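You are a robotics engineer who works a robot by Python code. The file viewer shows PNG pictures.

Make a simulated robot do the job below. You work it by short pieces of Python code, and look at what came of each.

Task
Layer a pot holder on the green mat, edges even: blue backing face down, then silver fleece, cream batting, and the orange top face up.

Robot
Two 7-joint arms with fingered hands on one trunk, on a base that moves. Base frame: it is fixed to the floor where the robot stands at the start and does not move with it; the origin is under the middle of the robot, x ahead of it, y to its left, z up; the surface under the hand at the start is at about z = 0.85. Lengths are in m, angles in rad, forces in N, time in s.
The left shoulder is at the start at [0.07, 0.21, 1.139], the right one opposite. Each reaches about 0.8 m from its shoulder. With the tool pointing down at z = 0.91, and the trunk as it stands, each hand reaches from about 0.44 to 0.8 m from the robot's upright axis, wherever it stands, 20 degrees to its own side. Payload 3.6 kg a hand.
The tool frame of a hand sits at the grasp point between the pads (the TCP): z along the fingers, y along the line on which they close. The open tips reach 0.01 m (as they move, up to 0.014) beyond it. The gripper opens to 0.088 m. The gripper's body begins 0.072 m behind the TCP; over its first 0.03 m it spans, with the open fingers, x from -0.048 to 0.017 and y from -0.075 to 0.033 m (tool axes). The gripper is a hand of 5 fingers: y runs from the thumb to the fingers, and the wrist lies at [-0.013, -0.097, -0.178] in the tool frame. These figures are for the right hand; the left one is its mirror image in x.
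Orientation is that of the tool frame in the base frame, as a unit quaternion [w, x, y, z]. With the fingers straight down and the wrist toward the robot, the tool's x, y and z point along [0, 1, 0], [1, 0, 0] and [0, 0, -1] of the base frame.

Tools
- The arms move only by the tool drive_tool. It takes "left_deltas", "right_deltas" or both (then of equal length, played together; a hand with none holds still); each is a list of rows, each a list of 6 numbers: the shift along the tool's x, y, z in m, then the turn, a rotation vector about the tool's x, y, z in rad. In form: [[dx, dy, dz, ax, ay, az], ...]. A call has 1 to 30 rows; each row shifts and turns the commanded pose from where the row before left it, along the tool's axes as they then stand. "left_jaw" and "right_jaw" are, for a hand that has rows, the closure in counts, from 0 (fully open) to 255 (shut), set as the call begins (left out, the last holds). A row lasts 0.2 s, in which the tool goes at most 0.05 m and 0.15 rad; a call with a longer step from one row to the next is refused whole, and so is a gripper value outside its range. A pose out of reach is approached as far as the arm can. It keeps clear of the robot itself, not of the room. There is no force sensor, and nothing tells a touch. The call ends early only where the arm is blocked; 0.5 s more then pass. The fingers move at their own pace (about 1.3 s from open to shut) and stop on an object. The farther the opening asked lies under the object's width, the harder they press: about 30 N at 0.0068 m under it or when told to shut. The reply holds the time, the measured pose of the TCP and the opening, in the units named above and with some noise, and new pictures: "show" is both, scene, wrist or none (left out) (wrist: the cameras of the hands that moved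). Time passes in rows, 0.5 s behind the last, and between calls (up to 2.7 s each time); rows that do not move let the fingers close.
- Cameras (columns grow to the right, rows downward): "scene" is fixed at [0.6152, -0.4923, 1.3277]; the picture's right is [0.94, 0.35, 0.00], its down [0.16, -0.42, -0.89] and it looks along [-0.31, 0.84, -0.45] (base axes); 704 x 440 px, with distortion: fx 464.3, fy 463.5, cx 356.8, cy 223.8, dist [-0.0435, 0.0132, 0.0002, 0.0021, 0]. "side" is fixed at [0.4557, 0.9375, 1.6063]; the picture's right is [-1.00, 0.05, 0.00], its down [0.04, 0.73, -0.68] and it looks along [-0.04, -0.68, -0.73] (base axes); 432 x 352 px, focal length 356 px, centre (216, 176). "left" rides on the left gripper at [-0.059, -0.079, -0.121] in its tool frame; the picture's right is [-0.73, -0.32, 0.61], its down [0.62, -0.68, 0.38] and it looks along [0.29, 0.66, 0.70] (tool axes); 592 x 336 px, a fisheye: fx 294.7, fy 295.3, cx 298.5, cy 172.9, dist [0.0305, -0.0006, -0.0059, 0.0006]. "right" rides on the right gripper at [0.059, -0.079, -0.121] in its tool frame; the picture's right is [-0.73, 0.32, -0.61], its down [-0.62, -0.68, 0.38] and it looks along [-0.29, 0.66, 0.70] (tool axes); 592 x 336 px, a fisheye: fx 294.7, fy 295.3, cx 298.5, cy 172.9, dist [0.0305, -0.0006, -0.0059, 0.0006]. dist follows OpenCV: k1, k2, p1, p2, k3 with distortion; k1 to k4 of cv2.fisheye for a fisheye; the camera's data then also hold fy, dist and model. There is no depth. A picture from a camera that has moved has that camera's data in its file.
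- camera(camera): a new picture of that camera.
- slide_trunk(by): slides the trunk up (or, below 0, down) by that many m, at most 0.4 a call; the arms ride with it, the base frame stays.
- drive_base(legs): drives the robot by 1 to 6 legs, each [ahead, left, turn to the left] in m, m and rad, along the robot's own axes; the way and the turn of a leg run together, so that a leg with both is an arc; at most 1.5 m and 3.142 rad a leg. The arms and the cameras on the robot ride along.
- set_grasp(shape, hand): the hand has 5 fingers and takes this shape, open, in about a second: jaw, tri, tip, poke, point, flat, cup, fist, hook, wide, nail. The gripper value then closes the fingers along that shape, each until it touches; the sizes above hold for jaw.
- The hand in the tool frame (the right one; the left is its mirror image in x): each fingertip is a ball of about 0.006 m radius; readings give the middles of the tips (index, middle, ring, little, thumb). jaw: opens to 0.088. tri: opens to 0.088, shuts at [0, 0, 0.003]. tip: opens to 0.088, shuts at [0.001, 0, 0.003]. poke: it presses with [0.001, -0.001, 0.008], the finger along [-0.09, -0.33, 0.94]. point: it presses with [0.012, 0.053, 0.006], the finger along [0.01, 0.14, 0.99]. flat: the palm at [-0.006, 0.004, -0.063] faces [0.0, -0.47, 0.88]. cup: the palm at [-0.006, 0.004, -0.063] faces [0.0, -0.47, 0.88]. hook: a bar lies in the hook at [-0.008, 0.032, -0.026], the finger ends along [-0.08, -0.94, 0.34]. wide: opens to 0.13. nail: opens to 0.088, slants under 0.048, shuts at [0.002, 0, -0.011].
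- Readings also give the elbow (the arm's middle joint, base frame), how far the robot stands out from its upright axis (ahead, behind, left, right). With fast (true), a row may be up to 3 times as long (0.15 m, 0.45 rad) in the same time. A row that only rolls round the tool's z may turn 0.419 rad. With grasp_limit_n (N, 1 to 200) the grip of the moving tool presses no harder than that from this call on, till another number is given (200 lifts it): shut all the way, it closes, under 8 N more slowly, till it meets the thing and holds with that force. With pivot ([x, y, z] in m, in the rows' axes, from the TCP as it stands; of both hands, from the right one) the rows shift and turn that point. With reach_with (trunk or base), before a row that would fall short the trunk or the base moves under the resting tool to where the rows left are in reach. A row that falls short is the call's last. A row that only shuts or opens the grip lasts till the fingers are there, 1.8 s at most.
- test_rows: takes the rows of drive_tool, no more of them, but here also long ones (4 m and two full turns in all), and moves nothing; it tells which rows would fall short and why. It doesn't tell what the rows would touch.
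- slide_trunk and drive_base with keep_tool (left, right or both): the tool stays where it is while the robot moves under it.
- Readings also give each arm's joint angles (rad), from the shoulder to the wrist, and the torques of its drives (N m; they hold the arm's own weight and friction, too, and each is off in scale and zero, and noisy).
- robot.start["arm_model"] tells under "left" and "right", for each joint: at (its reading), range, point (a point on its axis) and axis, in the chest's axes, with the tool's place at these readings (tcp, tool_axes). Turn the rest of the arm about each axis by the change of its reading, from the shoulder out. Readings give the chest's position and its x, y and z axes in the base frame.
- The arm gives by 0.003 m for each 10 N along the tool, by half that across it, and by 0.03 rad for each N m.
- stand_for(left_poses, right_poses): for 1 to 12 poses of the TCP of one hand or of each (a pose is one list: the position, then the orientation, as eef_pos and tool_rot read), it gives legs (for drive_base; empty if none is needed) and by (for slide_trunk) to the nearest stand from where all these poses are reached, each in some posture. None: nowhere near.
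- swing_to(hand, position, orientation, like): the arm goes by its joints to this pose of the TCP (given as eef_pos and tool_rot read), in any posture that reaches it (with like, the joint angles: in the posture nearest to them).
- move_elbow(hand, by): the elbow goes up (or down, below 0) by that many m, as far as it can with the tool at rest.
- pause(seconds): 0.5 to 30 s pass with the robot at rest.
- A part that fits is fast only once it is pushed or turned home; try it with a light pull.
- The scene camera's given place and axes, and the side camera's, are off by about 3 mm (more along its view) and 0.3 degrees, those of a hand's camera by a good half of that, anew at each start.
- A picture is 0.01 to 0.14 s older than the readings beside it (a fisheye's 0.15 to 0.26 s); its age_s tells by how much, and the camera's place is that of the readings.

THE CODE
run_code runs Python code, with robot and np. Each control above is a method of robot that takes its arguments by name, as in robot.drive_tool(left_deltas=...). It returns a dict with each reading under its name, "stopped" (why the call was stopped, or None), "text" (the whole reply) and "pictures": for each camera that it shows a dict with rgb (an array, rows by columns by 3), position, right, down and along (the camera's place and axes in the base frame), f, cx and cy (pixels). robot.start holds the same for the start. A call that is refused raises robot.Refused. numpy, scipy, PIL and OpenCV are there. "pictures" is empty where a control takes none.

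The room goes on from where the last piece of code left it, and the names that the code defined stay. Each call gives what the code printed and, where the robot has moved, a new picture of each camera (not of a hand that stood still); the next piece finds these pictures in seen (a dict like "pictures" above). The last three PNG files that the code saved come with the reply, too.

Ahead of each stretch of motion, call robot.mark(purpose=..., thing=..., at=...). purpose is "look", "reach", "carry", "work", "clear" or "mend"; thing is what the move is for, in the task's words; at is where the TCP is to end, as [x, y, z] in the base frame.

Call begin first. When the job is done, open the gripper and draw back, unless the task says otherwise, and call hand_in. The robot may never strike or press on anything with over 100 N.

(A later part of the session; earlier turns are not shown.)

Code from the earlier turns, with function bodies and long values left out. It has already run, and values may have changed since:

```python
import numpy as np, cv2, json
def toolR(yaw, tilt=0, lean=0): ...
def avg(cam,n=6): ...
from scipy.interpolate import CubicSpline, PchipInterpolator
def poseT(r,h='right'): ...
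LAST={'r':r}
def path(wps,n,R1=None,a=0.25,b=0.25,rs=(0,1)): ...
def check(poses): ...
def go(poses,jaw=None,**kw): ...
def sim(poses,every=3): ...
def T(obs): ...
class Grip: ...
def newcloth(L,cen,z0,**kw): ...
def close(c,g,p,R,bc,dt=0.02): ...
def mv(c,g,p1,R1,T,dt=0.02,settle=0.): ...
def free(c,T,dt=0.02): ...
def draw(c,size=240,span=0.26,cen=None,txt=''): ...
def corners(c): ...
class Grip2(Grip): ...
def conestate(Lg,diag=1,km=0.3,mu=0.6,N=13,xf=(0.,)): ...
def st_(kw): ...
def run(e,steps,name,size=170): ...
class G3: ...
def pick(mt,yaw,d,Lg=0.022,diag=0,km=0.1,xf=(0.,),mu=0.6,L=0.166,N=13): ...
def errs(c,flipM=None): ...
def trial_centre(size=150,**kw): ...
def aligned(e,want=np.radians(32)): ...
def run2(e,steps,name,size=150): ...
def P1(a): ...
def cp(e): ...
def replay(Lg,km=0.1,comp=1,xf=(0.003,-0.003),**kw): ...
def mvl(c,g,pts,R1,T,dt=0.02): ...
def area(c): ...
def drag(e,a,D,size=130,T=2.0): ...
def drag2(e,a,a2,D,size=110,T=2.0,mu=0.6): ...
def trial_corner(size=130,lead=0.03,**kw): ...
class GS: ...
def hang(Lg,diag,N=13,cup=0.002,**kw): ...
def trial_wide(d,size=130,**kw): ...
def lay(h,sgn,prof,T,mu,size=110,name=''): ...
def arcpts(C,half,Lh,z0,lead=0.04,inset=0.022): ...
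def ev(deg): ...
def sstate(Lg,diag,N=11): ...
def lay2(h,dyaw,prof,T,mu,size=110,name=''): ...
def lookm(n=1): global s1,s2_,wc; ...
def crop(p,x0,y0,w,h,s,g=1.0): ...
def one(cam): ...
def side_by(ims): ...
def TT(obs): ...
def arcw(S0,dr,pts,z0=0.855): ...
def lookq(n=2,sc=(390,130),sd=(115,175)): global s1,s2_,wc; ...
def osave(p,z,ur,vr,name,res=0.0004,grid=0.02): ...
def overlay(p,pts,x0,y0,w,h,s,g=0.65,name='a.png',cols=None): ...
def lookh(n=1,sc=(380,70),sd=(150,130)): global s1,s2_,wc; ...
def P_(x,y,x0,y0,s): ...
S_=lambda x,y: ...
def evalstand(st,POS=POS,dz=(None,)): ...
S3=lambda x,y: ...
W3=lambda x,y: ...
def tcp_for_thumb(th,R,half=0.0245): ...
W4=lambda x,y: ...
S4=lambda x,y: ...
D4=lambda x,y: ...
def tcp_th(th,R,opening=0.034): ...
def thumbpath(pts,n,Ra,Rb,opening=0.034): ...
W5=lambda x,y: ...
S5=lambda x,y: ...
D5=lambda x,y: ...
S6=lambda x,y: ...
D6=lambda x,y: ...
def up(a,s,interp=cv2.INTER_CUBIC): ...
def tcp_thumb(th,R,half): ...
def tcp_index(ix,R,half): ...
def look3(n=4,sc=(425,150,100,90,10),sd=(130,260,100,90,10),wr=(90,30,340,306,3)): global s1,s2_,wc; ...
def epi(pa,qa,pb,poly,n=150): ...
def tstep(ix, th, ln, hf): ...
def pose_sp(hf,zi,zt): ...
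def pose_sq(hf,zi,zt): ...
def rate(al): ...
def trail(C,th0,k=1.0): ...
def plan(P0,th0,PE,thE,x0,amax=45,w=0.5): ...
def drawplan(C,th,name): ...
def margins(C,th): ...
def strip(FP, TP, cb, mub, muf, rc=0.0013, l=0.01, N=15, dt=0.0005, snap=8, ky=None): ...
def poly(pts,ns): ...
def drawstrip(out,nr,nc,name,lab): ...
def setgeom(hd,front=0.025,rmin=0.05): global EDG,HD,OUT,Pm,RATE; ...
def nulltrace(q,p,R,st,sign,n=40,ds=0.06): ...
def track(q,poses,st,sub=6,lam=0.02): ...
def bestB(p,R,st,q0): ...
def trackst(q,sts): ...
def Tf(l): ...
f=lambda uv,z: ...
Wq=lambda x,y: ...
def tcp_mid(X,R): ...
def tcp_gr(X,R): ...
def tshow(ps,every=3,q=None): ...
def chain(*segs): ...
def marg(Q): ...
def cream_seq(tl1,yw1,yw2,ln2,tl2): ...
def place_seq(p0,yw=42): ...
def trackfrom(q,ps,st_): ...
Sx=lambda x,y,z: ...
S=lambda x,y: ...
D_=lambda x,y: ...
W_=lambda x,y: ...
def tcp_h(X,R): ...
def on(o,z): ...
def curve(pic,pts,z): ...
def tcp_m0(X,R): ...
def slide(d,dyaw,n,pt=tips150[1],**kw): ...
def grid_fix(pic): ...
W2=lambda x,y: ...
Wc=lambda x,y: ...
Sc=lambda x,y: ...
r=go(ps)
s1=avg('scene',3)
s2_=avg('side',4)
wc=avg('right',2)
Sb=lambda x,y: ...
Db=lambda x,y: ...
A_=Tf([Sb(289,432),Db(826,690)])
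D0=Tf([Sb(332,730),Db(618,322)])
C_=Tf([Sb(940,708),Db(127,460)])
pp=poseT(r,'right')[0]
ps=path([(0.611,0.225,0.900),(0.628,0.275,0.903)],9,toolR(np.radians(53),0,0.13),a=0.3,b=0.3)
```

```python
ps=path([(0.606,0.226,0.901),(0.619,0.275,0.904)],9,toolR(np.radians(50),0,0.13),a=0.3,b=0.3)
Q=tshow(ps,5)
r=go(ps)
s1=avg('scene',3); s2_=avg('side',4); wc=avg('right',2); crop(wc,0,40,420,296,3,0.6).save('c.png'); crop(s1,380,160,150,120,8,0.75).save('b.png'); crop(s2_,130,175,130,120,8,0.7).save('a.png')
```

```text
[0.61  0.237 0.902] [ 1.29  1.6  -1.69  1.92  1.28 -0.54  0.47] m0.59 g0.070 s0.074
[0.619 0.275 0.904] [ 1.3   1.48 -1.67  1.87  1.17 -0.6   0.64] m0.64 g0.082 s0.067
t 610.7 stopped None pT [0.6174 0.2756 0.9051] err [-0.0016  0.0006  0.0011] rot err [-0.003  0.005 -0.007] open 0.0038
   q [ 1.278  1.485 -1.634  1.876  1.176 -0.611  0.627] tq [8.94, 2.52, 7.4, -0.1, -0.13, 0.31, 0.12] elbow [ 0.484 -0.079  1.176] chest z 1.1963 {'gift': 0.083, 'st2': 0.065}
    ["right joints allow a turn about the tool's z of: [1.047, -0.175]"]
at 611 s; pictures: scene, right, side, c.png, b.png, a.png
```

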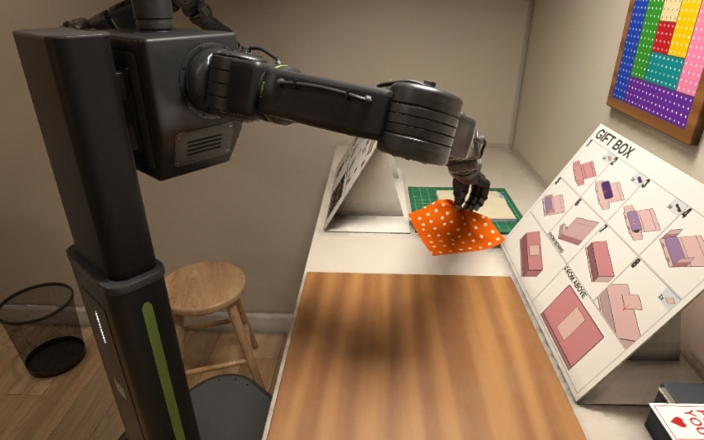

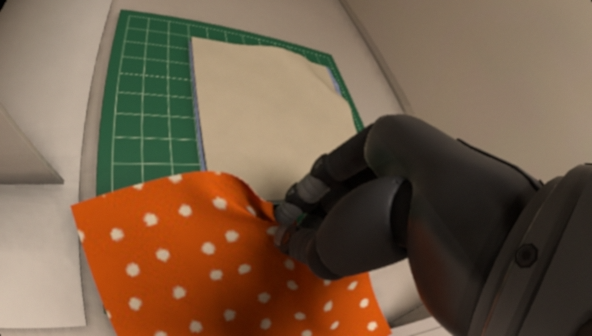

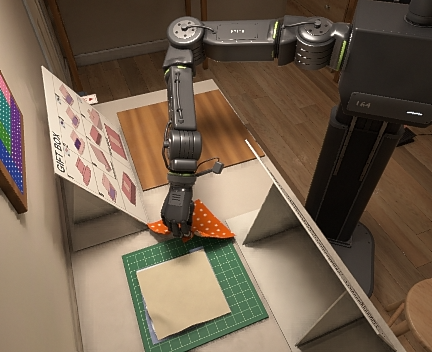

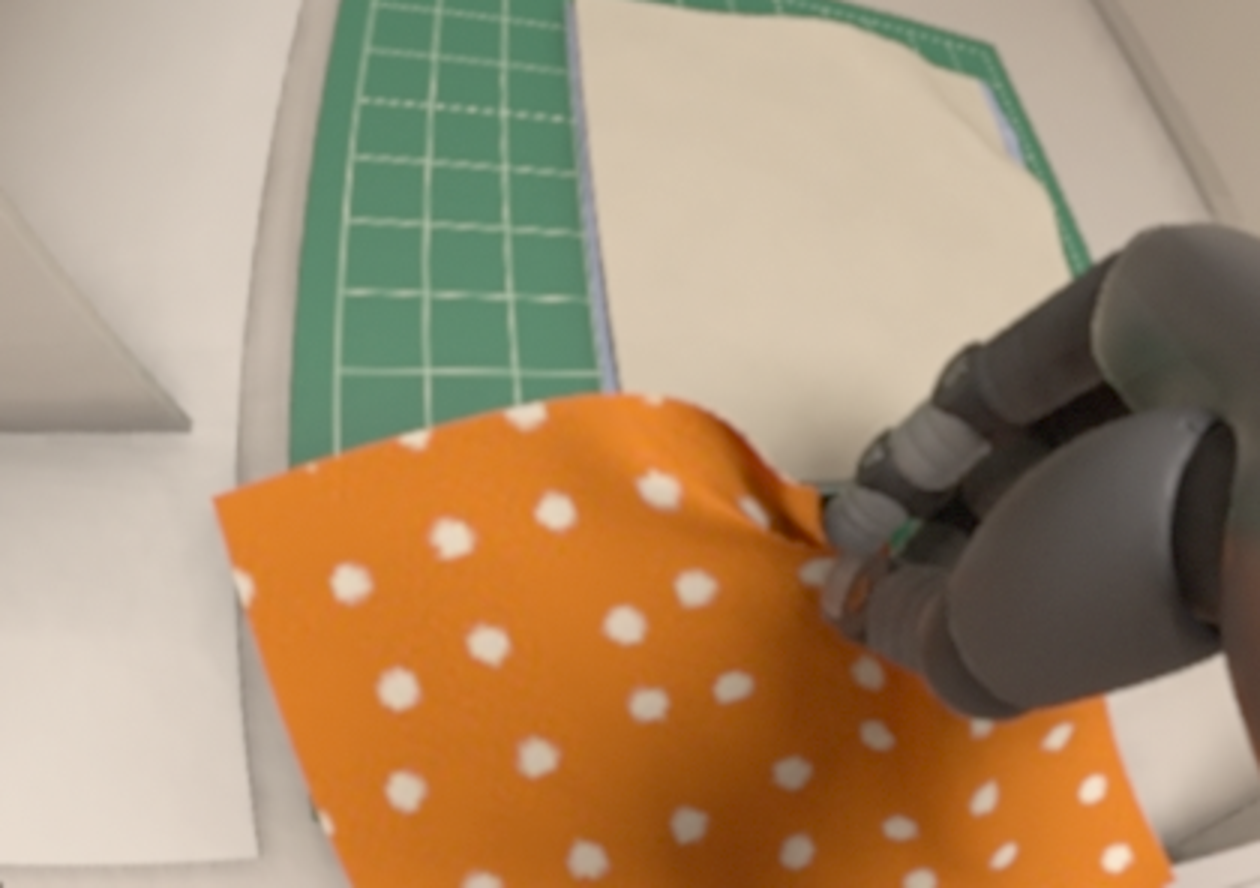

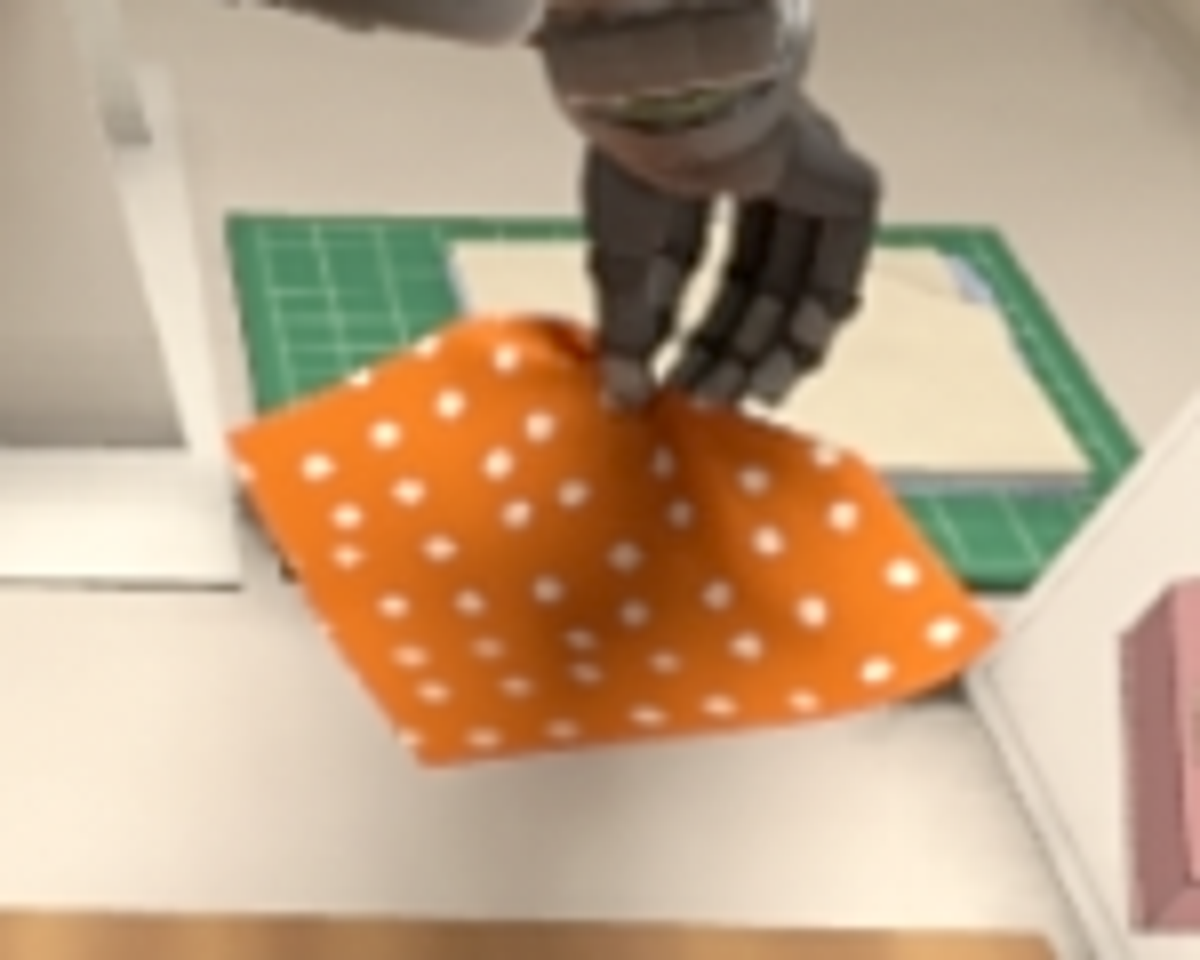

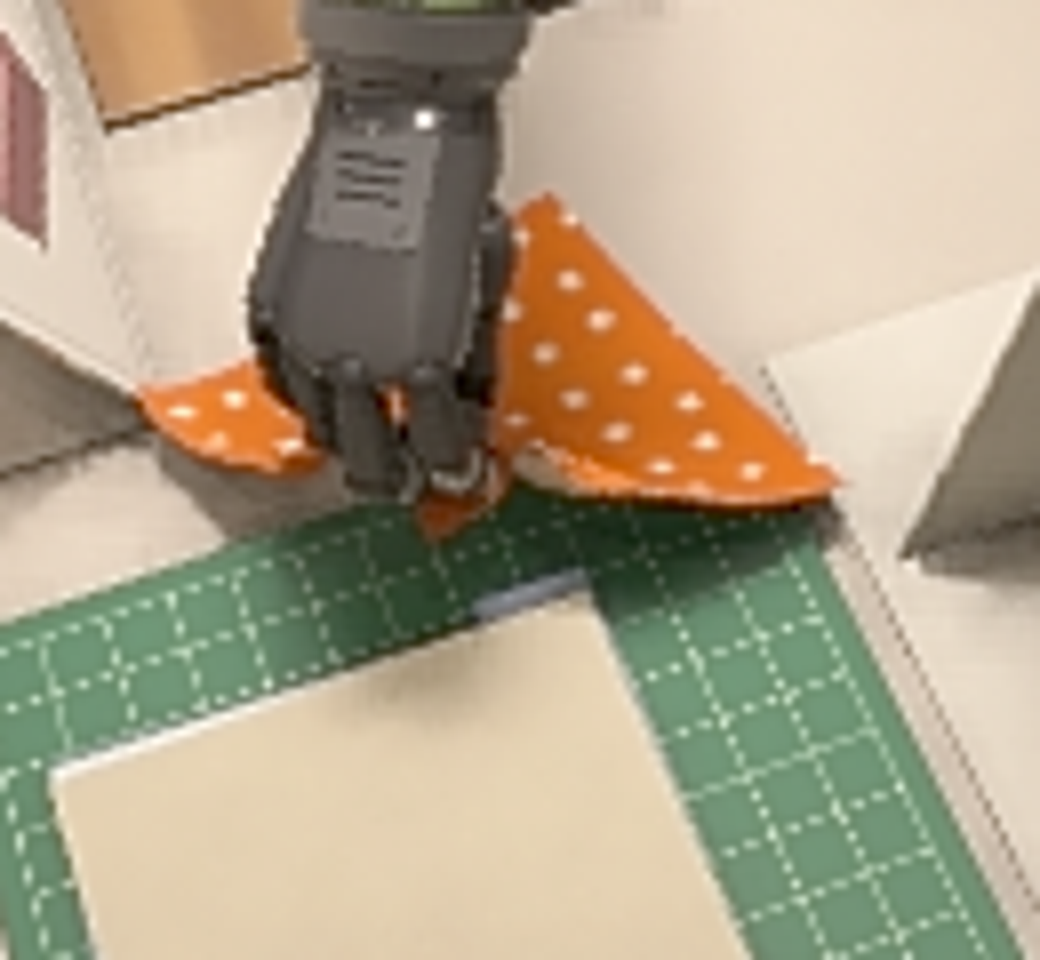

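```python
Sb=lambda x,y:(s1,P_(x,y,380,160,8)); Db=lambda x,y:(s2_,P_(x,y,130,175,8))
A_=Tf([Sb(226,436),Db(845,482)]); D0=Tf([Sb(421,768),Db(550,192)]); C_=Tf([Sb(1002,630),Db(137,393)])
def rel():
    pp=poseT(LAST['r'],'right')[0]
    print(A_,D0,C_,pp.round(4)); print('rel',(A_-pp).round(4),(D0-pp).round(4),(C_-pp).round(4))
    print('ang DA %.1f DC %.1f len %.4f %.4f'%(np.degrees(np.arctan2(*(A_-D0)[[1,0]]))-90,np.degrees(np.arctan2(*(C_-D0)[[1,0]])), np.linalg.norm(A_-D0),np.linalg.norm(C_-D0)))
rel()
ps=path([(0.624,0.305,0.906),(0.638,0.345,0.908),(0.657,0.375,0.908)],11,toolR(np.radians(39),0,0.06),a=0.3,b=0.3)
Q=tshow(ps,2)
print(check(ps)['text'][:60])
```

```text
[0.5096 0.3081 0.8687] [0.5498 0.1523 0.8499] [0.7031 0.1948 0.8691] [0.6174 0.2756 0.9051]
rel [-0.1078  0.0325 -0.0364] [-0.0676 -0.1233 -0.0552] [ 0.0857 -0.0808 -0.036 ]
ang DA 14.5 DC 15.5 len 0.1620 0.1602
[0.62  0.283 0.905] [ 1.28  1.46 -1.63  1.87  1.14 -0.63  0.68] m0.64 g0.088 s0.065
[0.625 0.308 0.906] [ 1.29  1.38 -1.62  1.84  1.06 -0.7   0.79] m0.67 g0.103 s0.059
[0.633 0.334 0.908] [ 1.31  1.29 -1.6   1.78  1.   -0.76  0.89] m0.65 g0.120 s0.053
[0.646 0.359 0.908] [ 1.32  1.19 -1.6   1.69  0.97 -0.81  0.94] m0.60 g0.131 s0.052
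[0.656 0.373 0.908] [ 1.33  1.14 -1.59  1.63  0.97 -0.84  0.96] m0.58 g0.138 s0.054
[0.657 0.375 0.908] [ 1.33  1.13 -1.59  1.62  0.97 -0.84  0.96] m0.57 g0.139 s0.054
max step 0.0141 0.027
every row is in reach
right fingertips at the last pose, as now bent (base frame): [[0.502, 0.577, 0.907], [0.514, 0.568, 0.907], [0.522, 0.557, 0.908], [0.535, 0.551, 0.917], [0.5, 0.565, 0.908]]
every row is in reach
right fingertips at the last pose, as
at 611 s; pictures: scene, side
```

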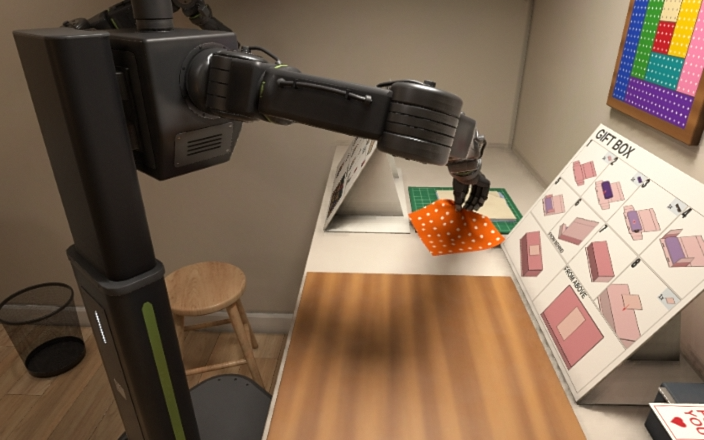

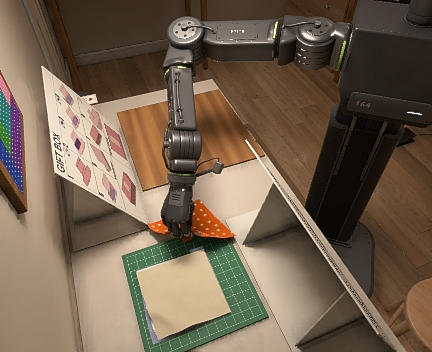

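```python
from scipy.optimize import least_squares
def dense(wps,y0,y1,n=120):
    W=np.array(wps,float);L=np.r_[0,np.cumsum(np.linalg.norm(np.diff(W,axis=0),axis=1))]
    d=PchipInterpolator(L,W)(np.linspace(0,L[-1],n)); return d,np.linspace(y0,y1,n)
def sim(par,rot,d,yaw):
    L,k,ph=par; out=[rot]
    for i in range(1,len(d)):
        dd=d[i]-d[i-1]; ds=np.linalg.norm(dd); tr=np.degrees(np.arctan2(dd[1],dd[0]))
        rot+=ds*(np.degrees(np.sin(np.radians(tr-ph-rot)))/L+k*(yaw[i]-41-rot)); out.append(rot)
    return np.array(out)
segs=[(dense([(0.4505,0.0325),(0.465,0.047),(0.5,0.08),(0.5466,0.125)],41,41),0.0,-6.6),
      (dense([(0.5466,0.125),(0.57,0.153),(0.5913,0.1895)],41,56),-6.6,1.1),
      (dense([(0.5913,0.1895),(0.606,0.226),(0.6174,0.2756)],56,50),1.1,15.0)]
f=lambda p:[sim(p,a,*s)[-1]-b for s,a,b in segs]+[(p[2]-53)*0.15,(p[0]-0.08)*15]
fit=least_squares(f,[0.08,3,53],bounds=([0.03,0,40],[0.2,50,65])); par=fit.x; print(par,np.round(fit.fun,1))
for wps,y1 in [([(0.624,0.305),(0.638,0.345),(0.657,0.375),(0.695,0.421)],39),
               ([(0.622,0.31),(0.630,0.36),(0.652,0.395),(0.695,0.421)],39),
               ([(0.621,0.31),(0.625,0.365),(0.645,0.402),(0.695,0.421)],39),
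               ([(0.622,0.31),(0.630,0.36),(0.652,0.395),(0.695,0.421)],33)]:
    d,y=dense([(0.6174,0.2756)]+wps,50,y1); print(wps,y1,sim(par,15,d,y)[::17].round(1))
```

```text
[ 0.0824  2.2526 53.089 ] [-0.  0.  0.  0.  0.]
[(0.624, 0.305), (0.638, 0.345), (0.657, 0.375), (0.695, 0.421)] 39 [15.  17.1 17.5 16.4 13.3  9.7  6.5  3.2]
[(0.622, 0.31), (0.63, 0.36), (0.652, 0.395), (0.695, 0.421)] 39 [15.  18.4 20.6 21.8 19.6 13.4  5.8 -3.5]
[(0.621, 0.31), (0.625, 0.365), (0.645, 0.402), (0.695, 0.421)] 39 [15.  18.9 22.  24.2 22.8 15.8  5.7 -7.5]
[(0.622, 0.31), (0.63, 0.36), (0.652, 0.395), (0.695, 0.421)] 33 [15.  18.4 20.6 21.7 19.4 13.1  5.3 -4.2]
at 611 s; pictures: none, as the robot has not moved
```

```python
ps=path([(0.624,0.307,0.906),(0.635,0.352,0.907),(0.655,0.383,0.906)],12,toolR(np.radians(42),0,0.07),a=0.3,b=0.3)
Q=tshow(ps,4)
r=go(ps)
s1=avg('scene',3); s2_=avg('side',4); wc=avg('right',2); crop(wc,0,0,420,336,3,0.6).save('c.png'); crop(s1,390,150,140,110,8,0.75).save('b.png'); crop(s2_,115,205,150,145,7,0.7).save('a.png')
```

```text
[0.624 0.305 0.906] [ 1.29  1.39 -1.62  1.84  1.09 -0.68  0.75] m0.68 g0.101 s0.062
[0.638 0.358 0.907] [ 1.31  1.21 -1.6   1.71  1.01 -0.78  0.88] m0.64 g0.132 s0.052
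[0.655 0.383 0.906] [ 1.33  1.11 -1.59  1.59  1.01 -0.8   0.89] m0.61 g0.143 s0.056
[0.655 0.383 0.906] [ 1.33  1.11 -1.59  1.59  1.01 -0.8   0.89] m0.61 g0.143 s0.056
t 613.5 stopped None pT [0.6561 0.3844 0.9083] err [0.0011 0.0014 0.0023] rot err [ 0.     0.002 -0.006] open 0.0038
   q [ 1.379  1.114 -1.66   1.593  1.021 -0.787  0.899] tq [13.72, 1.04, 7.59, -0.33, -0.26, 0.28, 0.09] elbow [0.515 0.029 1.16 ] chest z 1.1945 {'gift': 0.142, 'st2': 0.056}
    ["right joints allow a turn about the tool's z of: [1.745, -1.571]"]
at 614 s; pictures: scene, right, side, c.png, b.png, a.png
```

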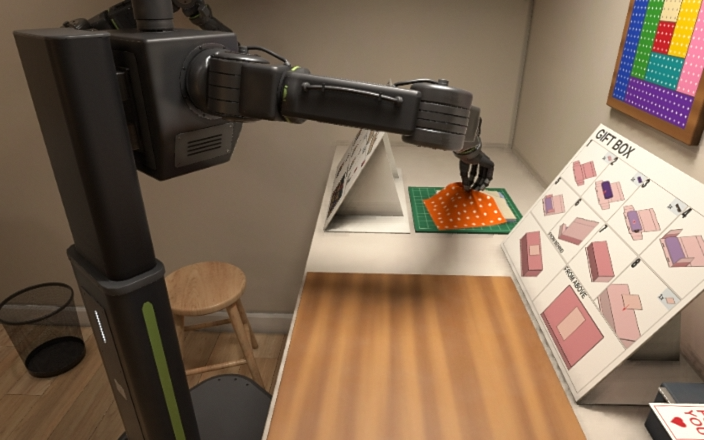

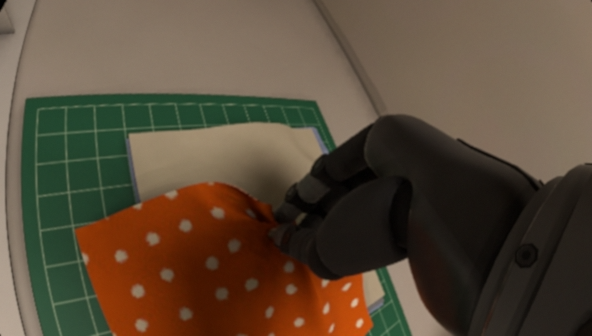

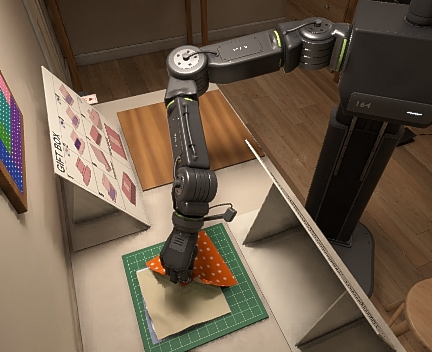

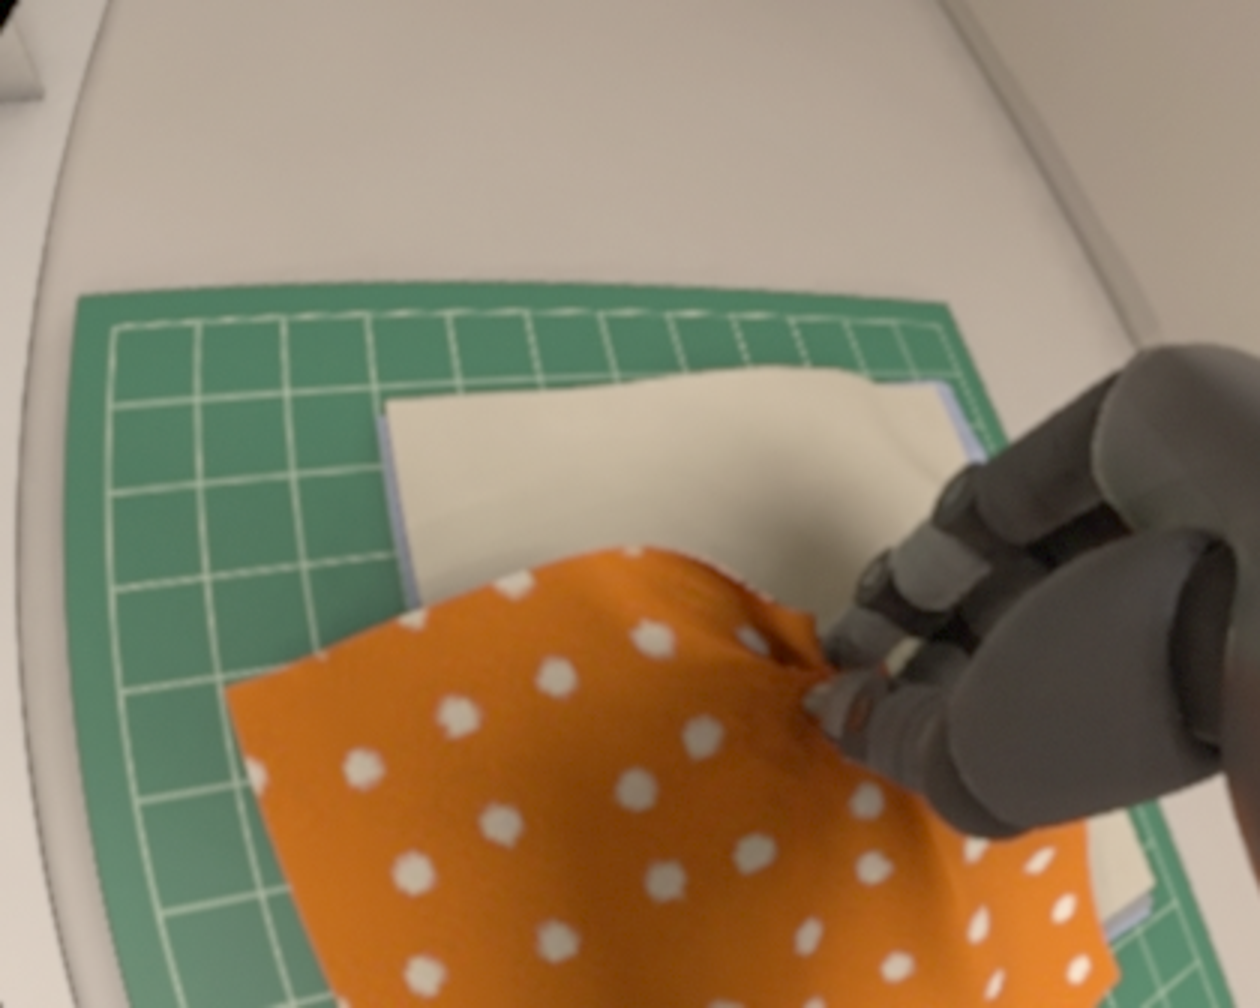

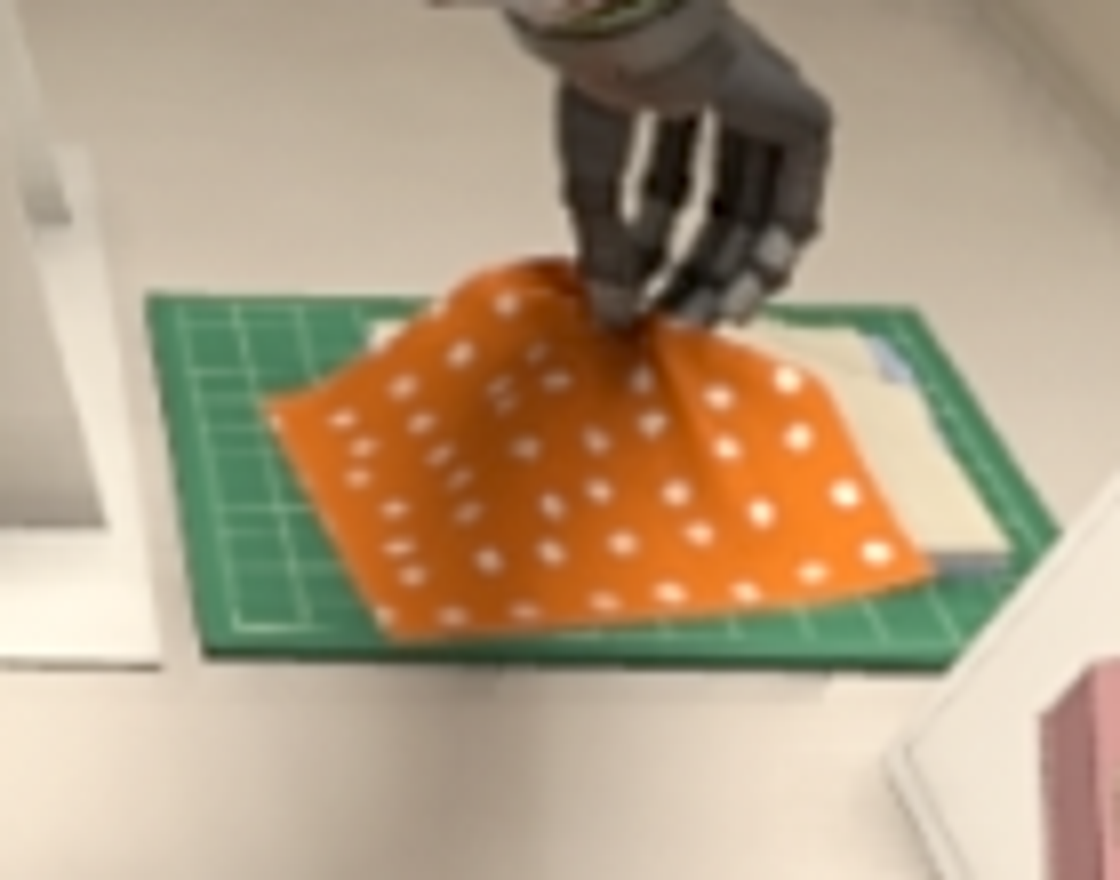

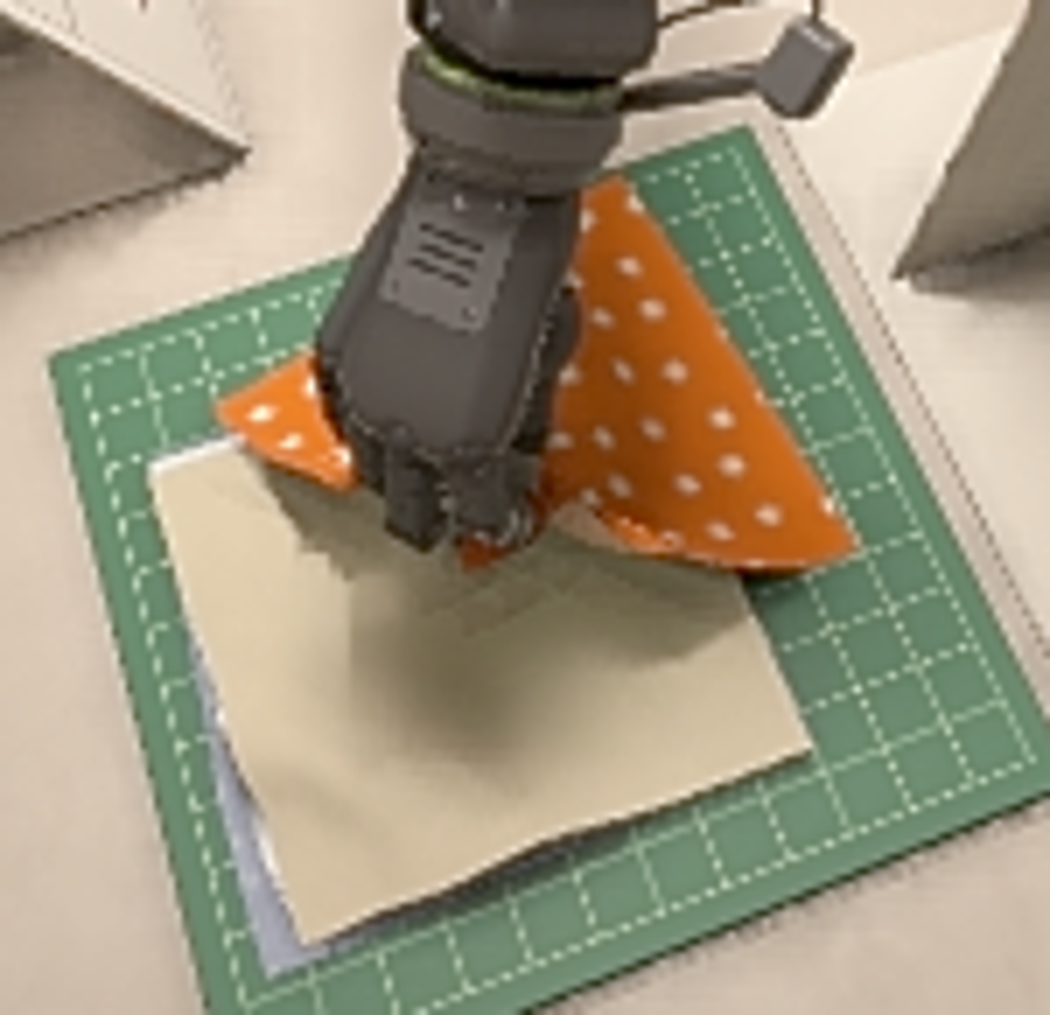

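```python
Sb=lambda x,y:(s1,P_(x,y,390,150,8)); Db=lambda x,y:(s2_,P_(x,y,115,205,7))
A_=Tf([Sb(262,402),Db(862,545)]); D0=Tf([Sb(395,642),Db(621,172)]); C_=Tf([Sb(935,570),Db(213,408)])
rel()
print('cream A',on(Db(815,748),0.861),'C',on(Db(147,474),0.861),'B',on(Db(308,948),0.861))
print('tip',[on(Db(466,572),z) for z in (0.88,0.89,0.90)])
```

```text
[0.5531 0.4187 0.8571] [0.5746 0.2551 0.8563] [0.7336 0.2954 0.8608] [0.6561 0.3844 0.9083]
rel [-0.103   0.0343 -0.0512] [-0.0815 -0.1293 -0.052 ] [ 0.0775 -0.089  -0.0475]
ang DA 7.5 DC 14.2 len 0.1650 0.1641
cream A [0.5914 0.475  0.861 ] C [0.7577 0.3115 0.861 ] B [0.7488 0.474  0.861 ]
tip [array([0.6732, 0.3915, 0.88  ]), array([0.674 , 0.3964, 0.89  ]), array([0.6748, 0.4012, 0.9   ])]
at 614 s; pictures: none, as the robot has not moved
```

```python
d,y=dense([(0.6561,0.3844),(0.678,0.404),(0.701,0.425)],42,38); print(sim(par,11,d,y)[::17].round(1))
ps=path([(0.672,0.3975,0.900),(0.688,0.4115,0.889)],8,toolR(np.radians(39),0,0.02),a=0.3,b=0.35)
Q=tshow(ps,4)
r=go(ps)
s1=avg('scene',4); s2_=avg('side',5); wc=avg('right',2); crop(wc,0,0,420,336,3,0.6).save('c.png'); crop(s1,390,150,140,110,8,0.75).save('b.png'); crop(s2_,115,205,150,145,7,0.7).save('a.png')
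```

```text
[11.   8.6  6.5  4.7  3.1  1.6  0.3 -0.8]
[0.673 0.398 0.9  ] [ 1.38  1.03 -1.66  1.47  1.02 -0.79  0.89] m0.62 g0.147 s0.061
[0.688 0.412 0.889] [ 1.37  0.96 -1.67  1.36  1.02 -0.78  0.88] m0.63 g0.151 s0.062
[0.688 0.412 0.889] [ 1.37  0.96 -1.67  1.36  1.02 -0.78  0.88] m0.63 g0.151 s0.062
t 615.8 stopped None pT [0.6873 0.4125 0.8905] err [-0.0007  0.001   0.0015] rot err [-0.007  0.001  0.002] open 0.0038
   q [ 1.354  0.96  -1.651  1.367  1.002 -0.794  0.892] tq [15.14, 1.1, 6.94, -0.46, -0.18, 0.28, 0.07] elbow [0.517 0.074 1.15 ] chest z 1.1945 {'gift': 0.152, 'st2': 0.061}
    ["right joints allow a turn about the tool's z of: [1.571, -1.222]"]
at 616 s; pictures: scene, right, side, c.png, b.png, a.png
```

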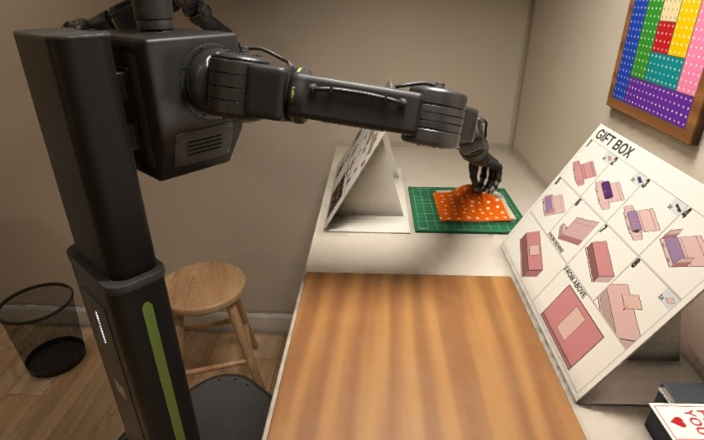

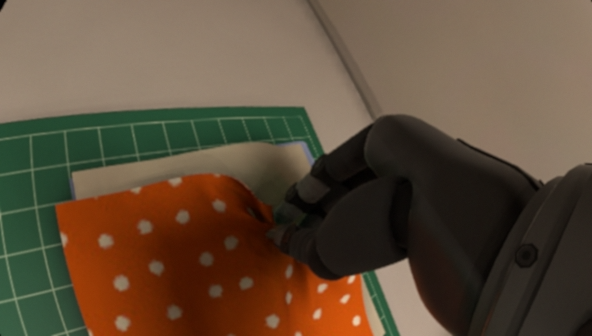

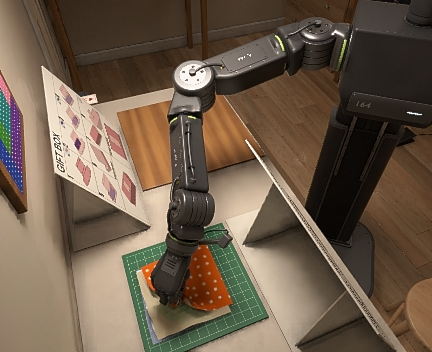

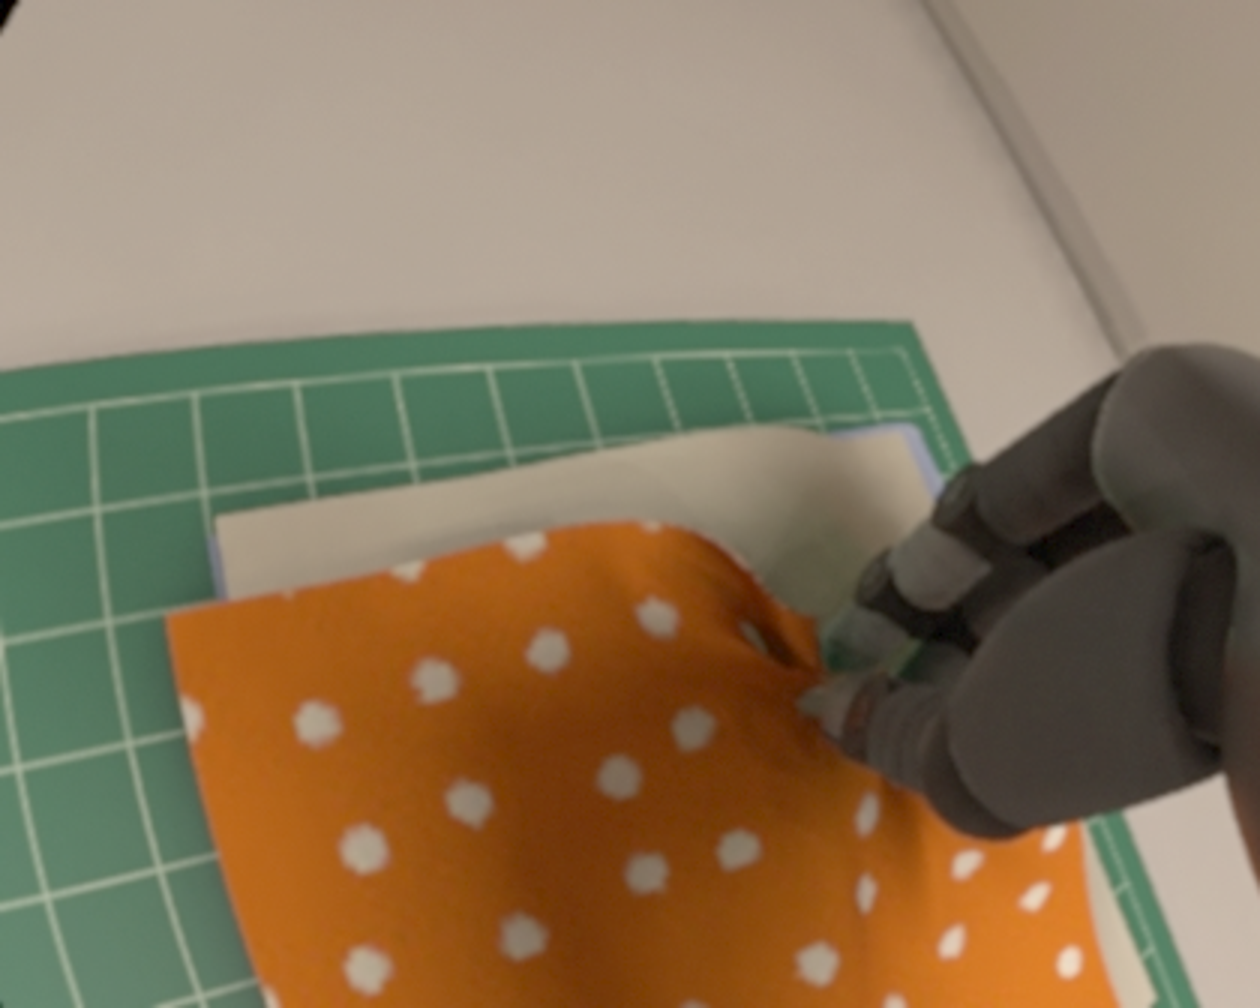

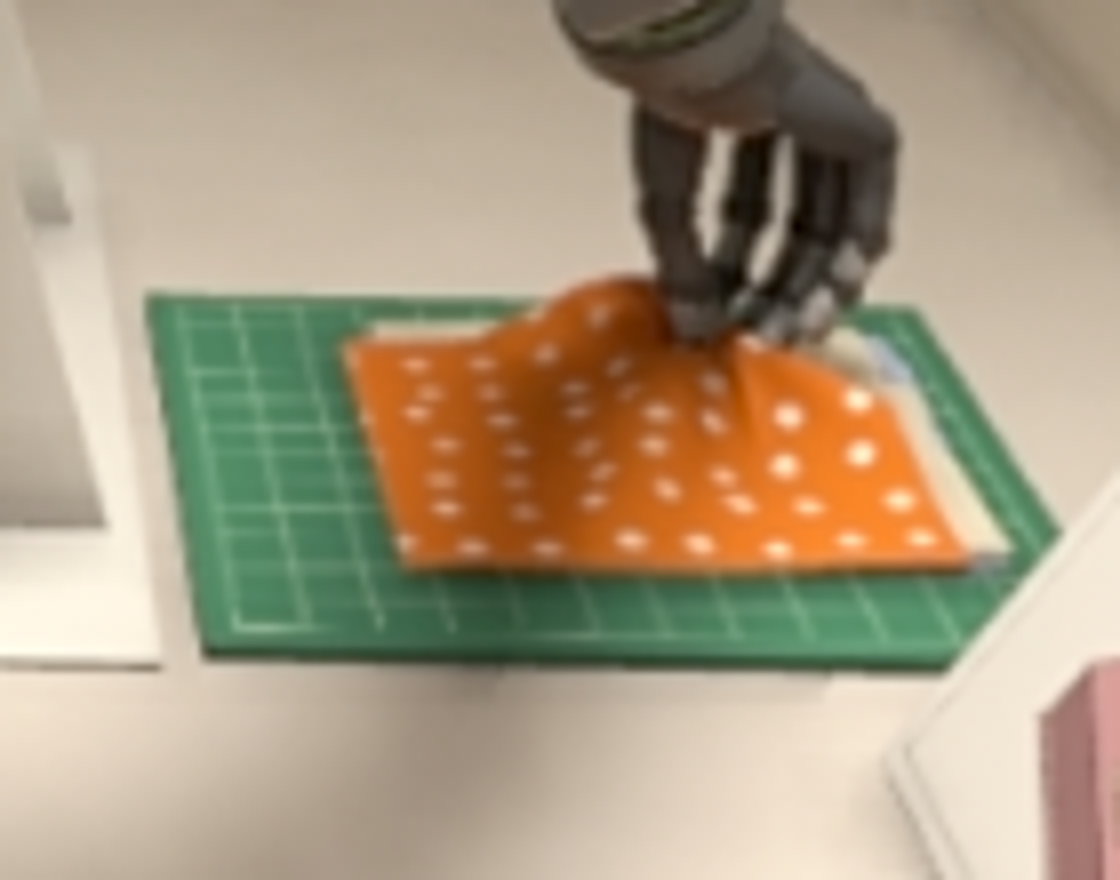

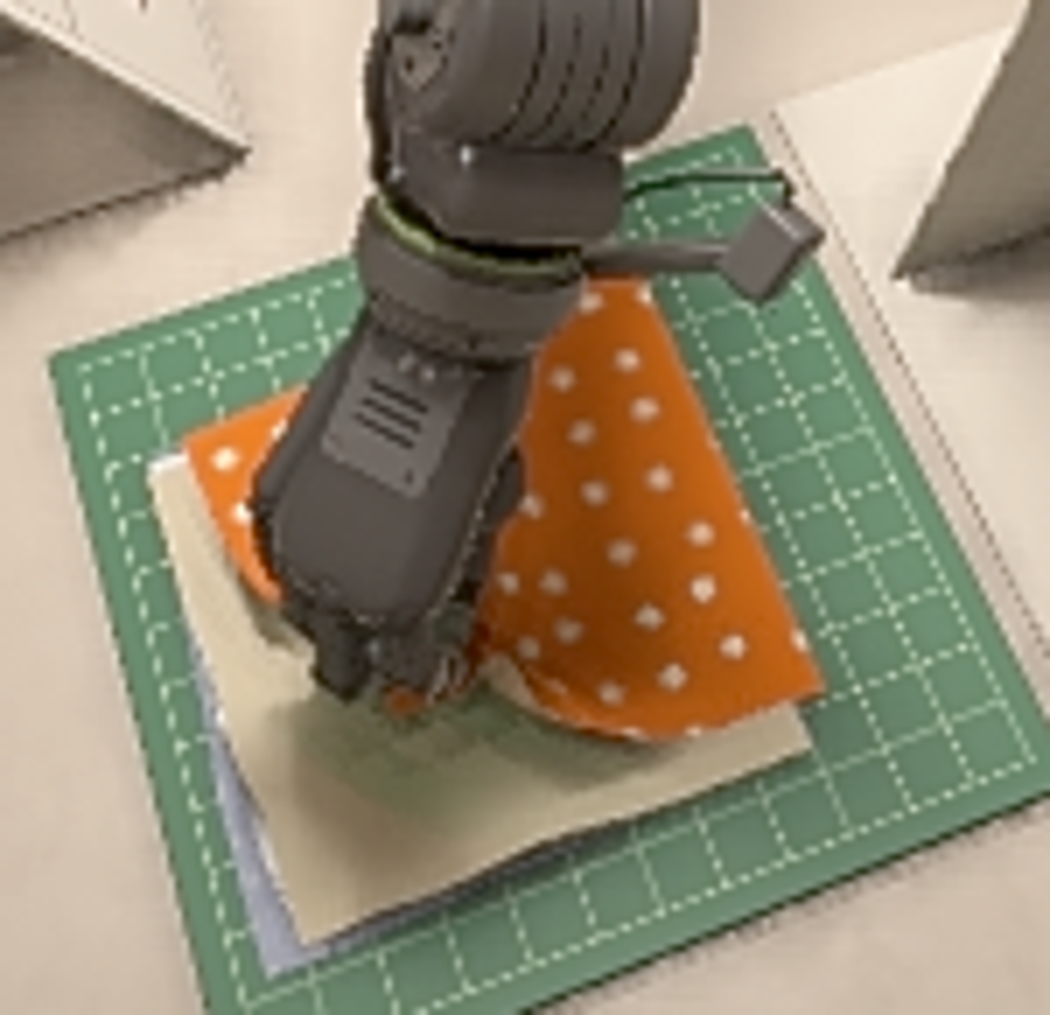

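```python
A_=Tf([Sb(340,342),Db(826,688)]); D0=Tf([Sb(408,567),Db(641,276)]); C_=Tf([Sb(975,557),Db(180,441)])
rel()
print('side only', on(Db(826,688),0.862), on(Db(641,276),0.862), on(Db(180,441),0.862))
print('scene only', on(Sb(340,342),0.862), on(Sb(408,567),0.862), on(Sb(975,557),0.862), 'cream A,C',on(Sb(368,322),0.861),on(Sb(1016,549),0.861))
print('wrist A', on(W_(166,618),0.862),'cream A',on(W_(216,517),0.861))
print('cream A',on(Db(815,748),0.861),'C',on(Db(147,474),0.861),'B',on(Db(308,948),0.861))
```

```text
[0.5827 0.459  0.861 ] [0.5836 0.2993 0.8579] [0.7468 0.3033 0.8612] [0.6873 0.4125 0.8905]
rel [-0.1046  0.0465 -0.0295] [-0.1037 -0.1132 -0.0326] [ 0.0595 -0.1092 -0.0293]
ang DA 0.3 DC 1.4 len 0.1597 0.1633
side only [0.5811 0.4596 0.862 ] [0.582  0.3021 0.862 ] [0.7449 0.3045 0.862 ]
scene only [0.5839 0.4558 0.862 ] [0.5846 0.2899 0.862 ] [0.7484 0.3018 0.862 ] cream A,C [0.5954 0.4757 0.861 ] [0.7624 0.3096 0.861 ]
wrist A [0.5816 0.456  0.862 ] cream A [0.5926 0.4721 0.861 ]
cream A [0.5914 0.475  0.861 ] C [0.7577 0.3115 0.861 ] B [0.7488 0.474  0.861 ]
at 616 s; pictures: none, as the robot has not moved
```

```python
ps=path([(0.6945,0.4168,0.887),(0.6995,0.421,0.8825)],6,toolR(np.radians(38.5),0.10,0.02),a=0.3,b=0.4)
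Q=tshow(ps,6)
r=go(ps)
s1=avg('scene',5); s2_=avg('side',6); wc=avg('right',3); crop(wc,0,0,420,336,3,0.6).save('c.png'); crop(s1,390,150,140,110,8,0.75).save('b.png'); crop(s2_,115,205,150,145,7,0.7).save('a.png')
```

```text
[0.7   0.421 0.882] [ 1.31  0.95 -1.64  1.35  0.84 -0.71  1.01] m0.70 g0.147 s0.061
[0.7   0.421 0.882] [ 1.31  0.95 -1.64  1.35  0.84 -0.71  1.01] m0.70 g0.147 s0.061
t 617.5 stopped None pT [0.7002 0.4227 0.8836] err [0.0007 0.0017 0.0011] rot err [ 0.     0.003 -0.005] open 0.0038
   q [ 1.312  0.944 -1.639  1.342  0.859 -0.714  0.991] tq [15.27, 1.55, 7.01, -0.39, -0.24, 0.26, 0.05] elbow [0.515 0.077 1.141] chest z 1.1945 {'gift': 0.146, 'st2': 0.062}
    ["right joints allow a turn about the tool's z of: [1.571, -0.349]"]
at 617 s; pictures: scene, right, side, c.png, b.png, a.png
```

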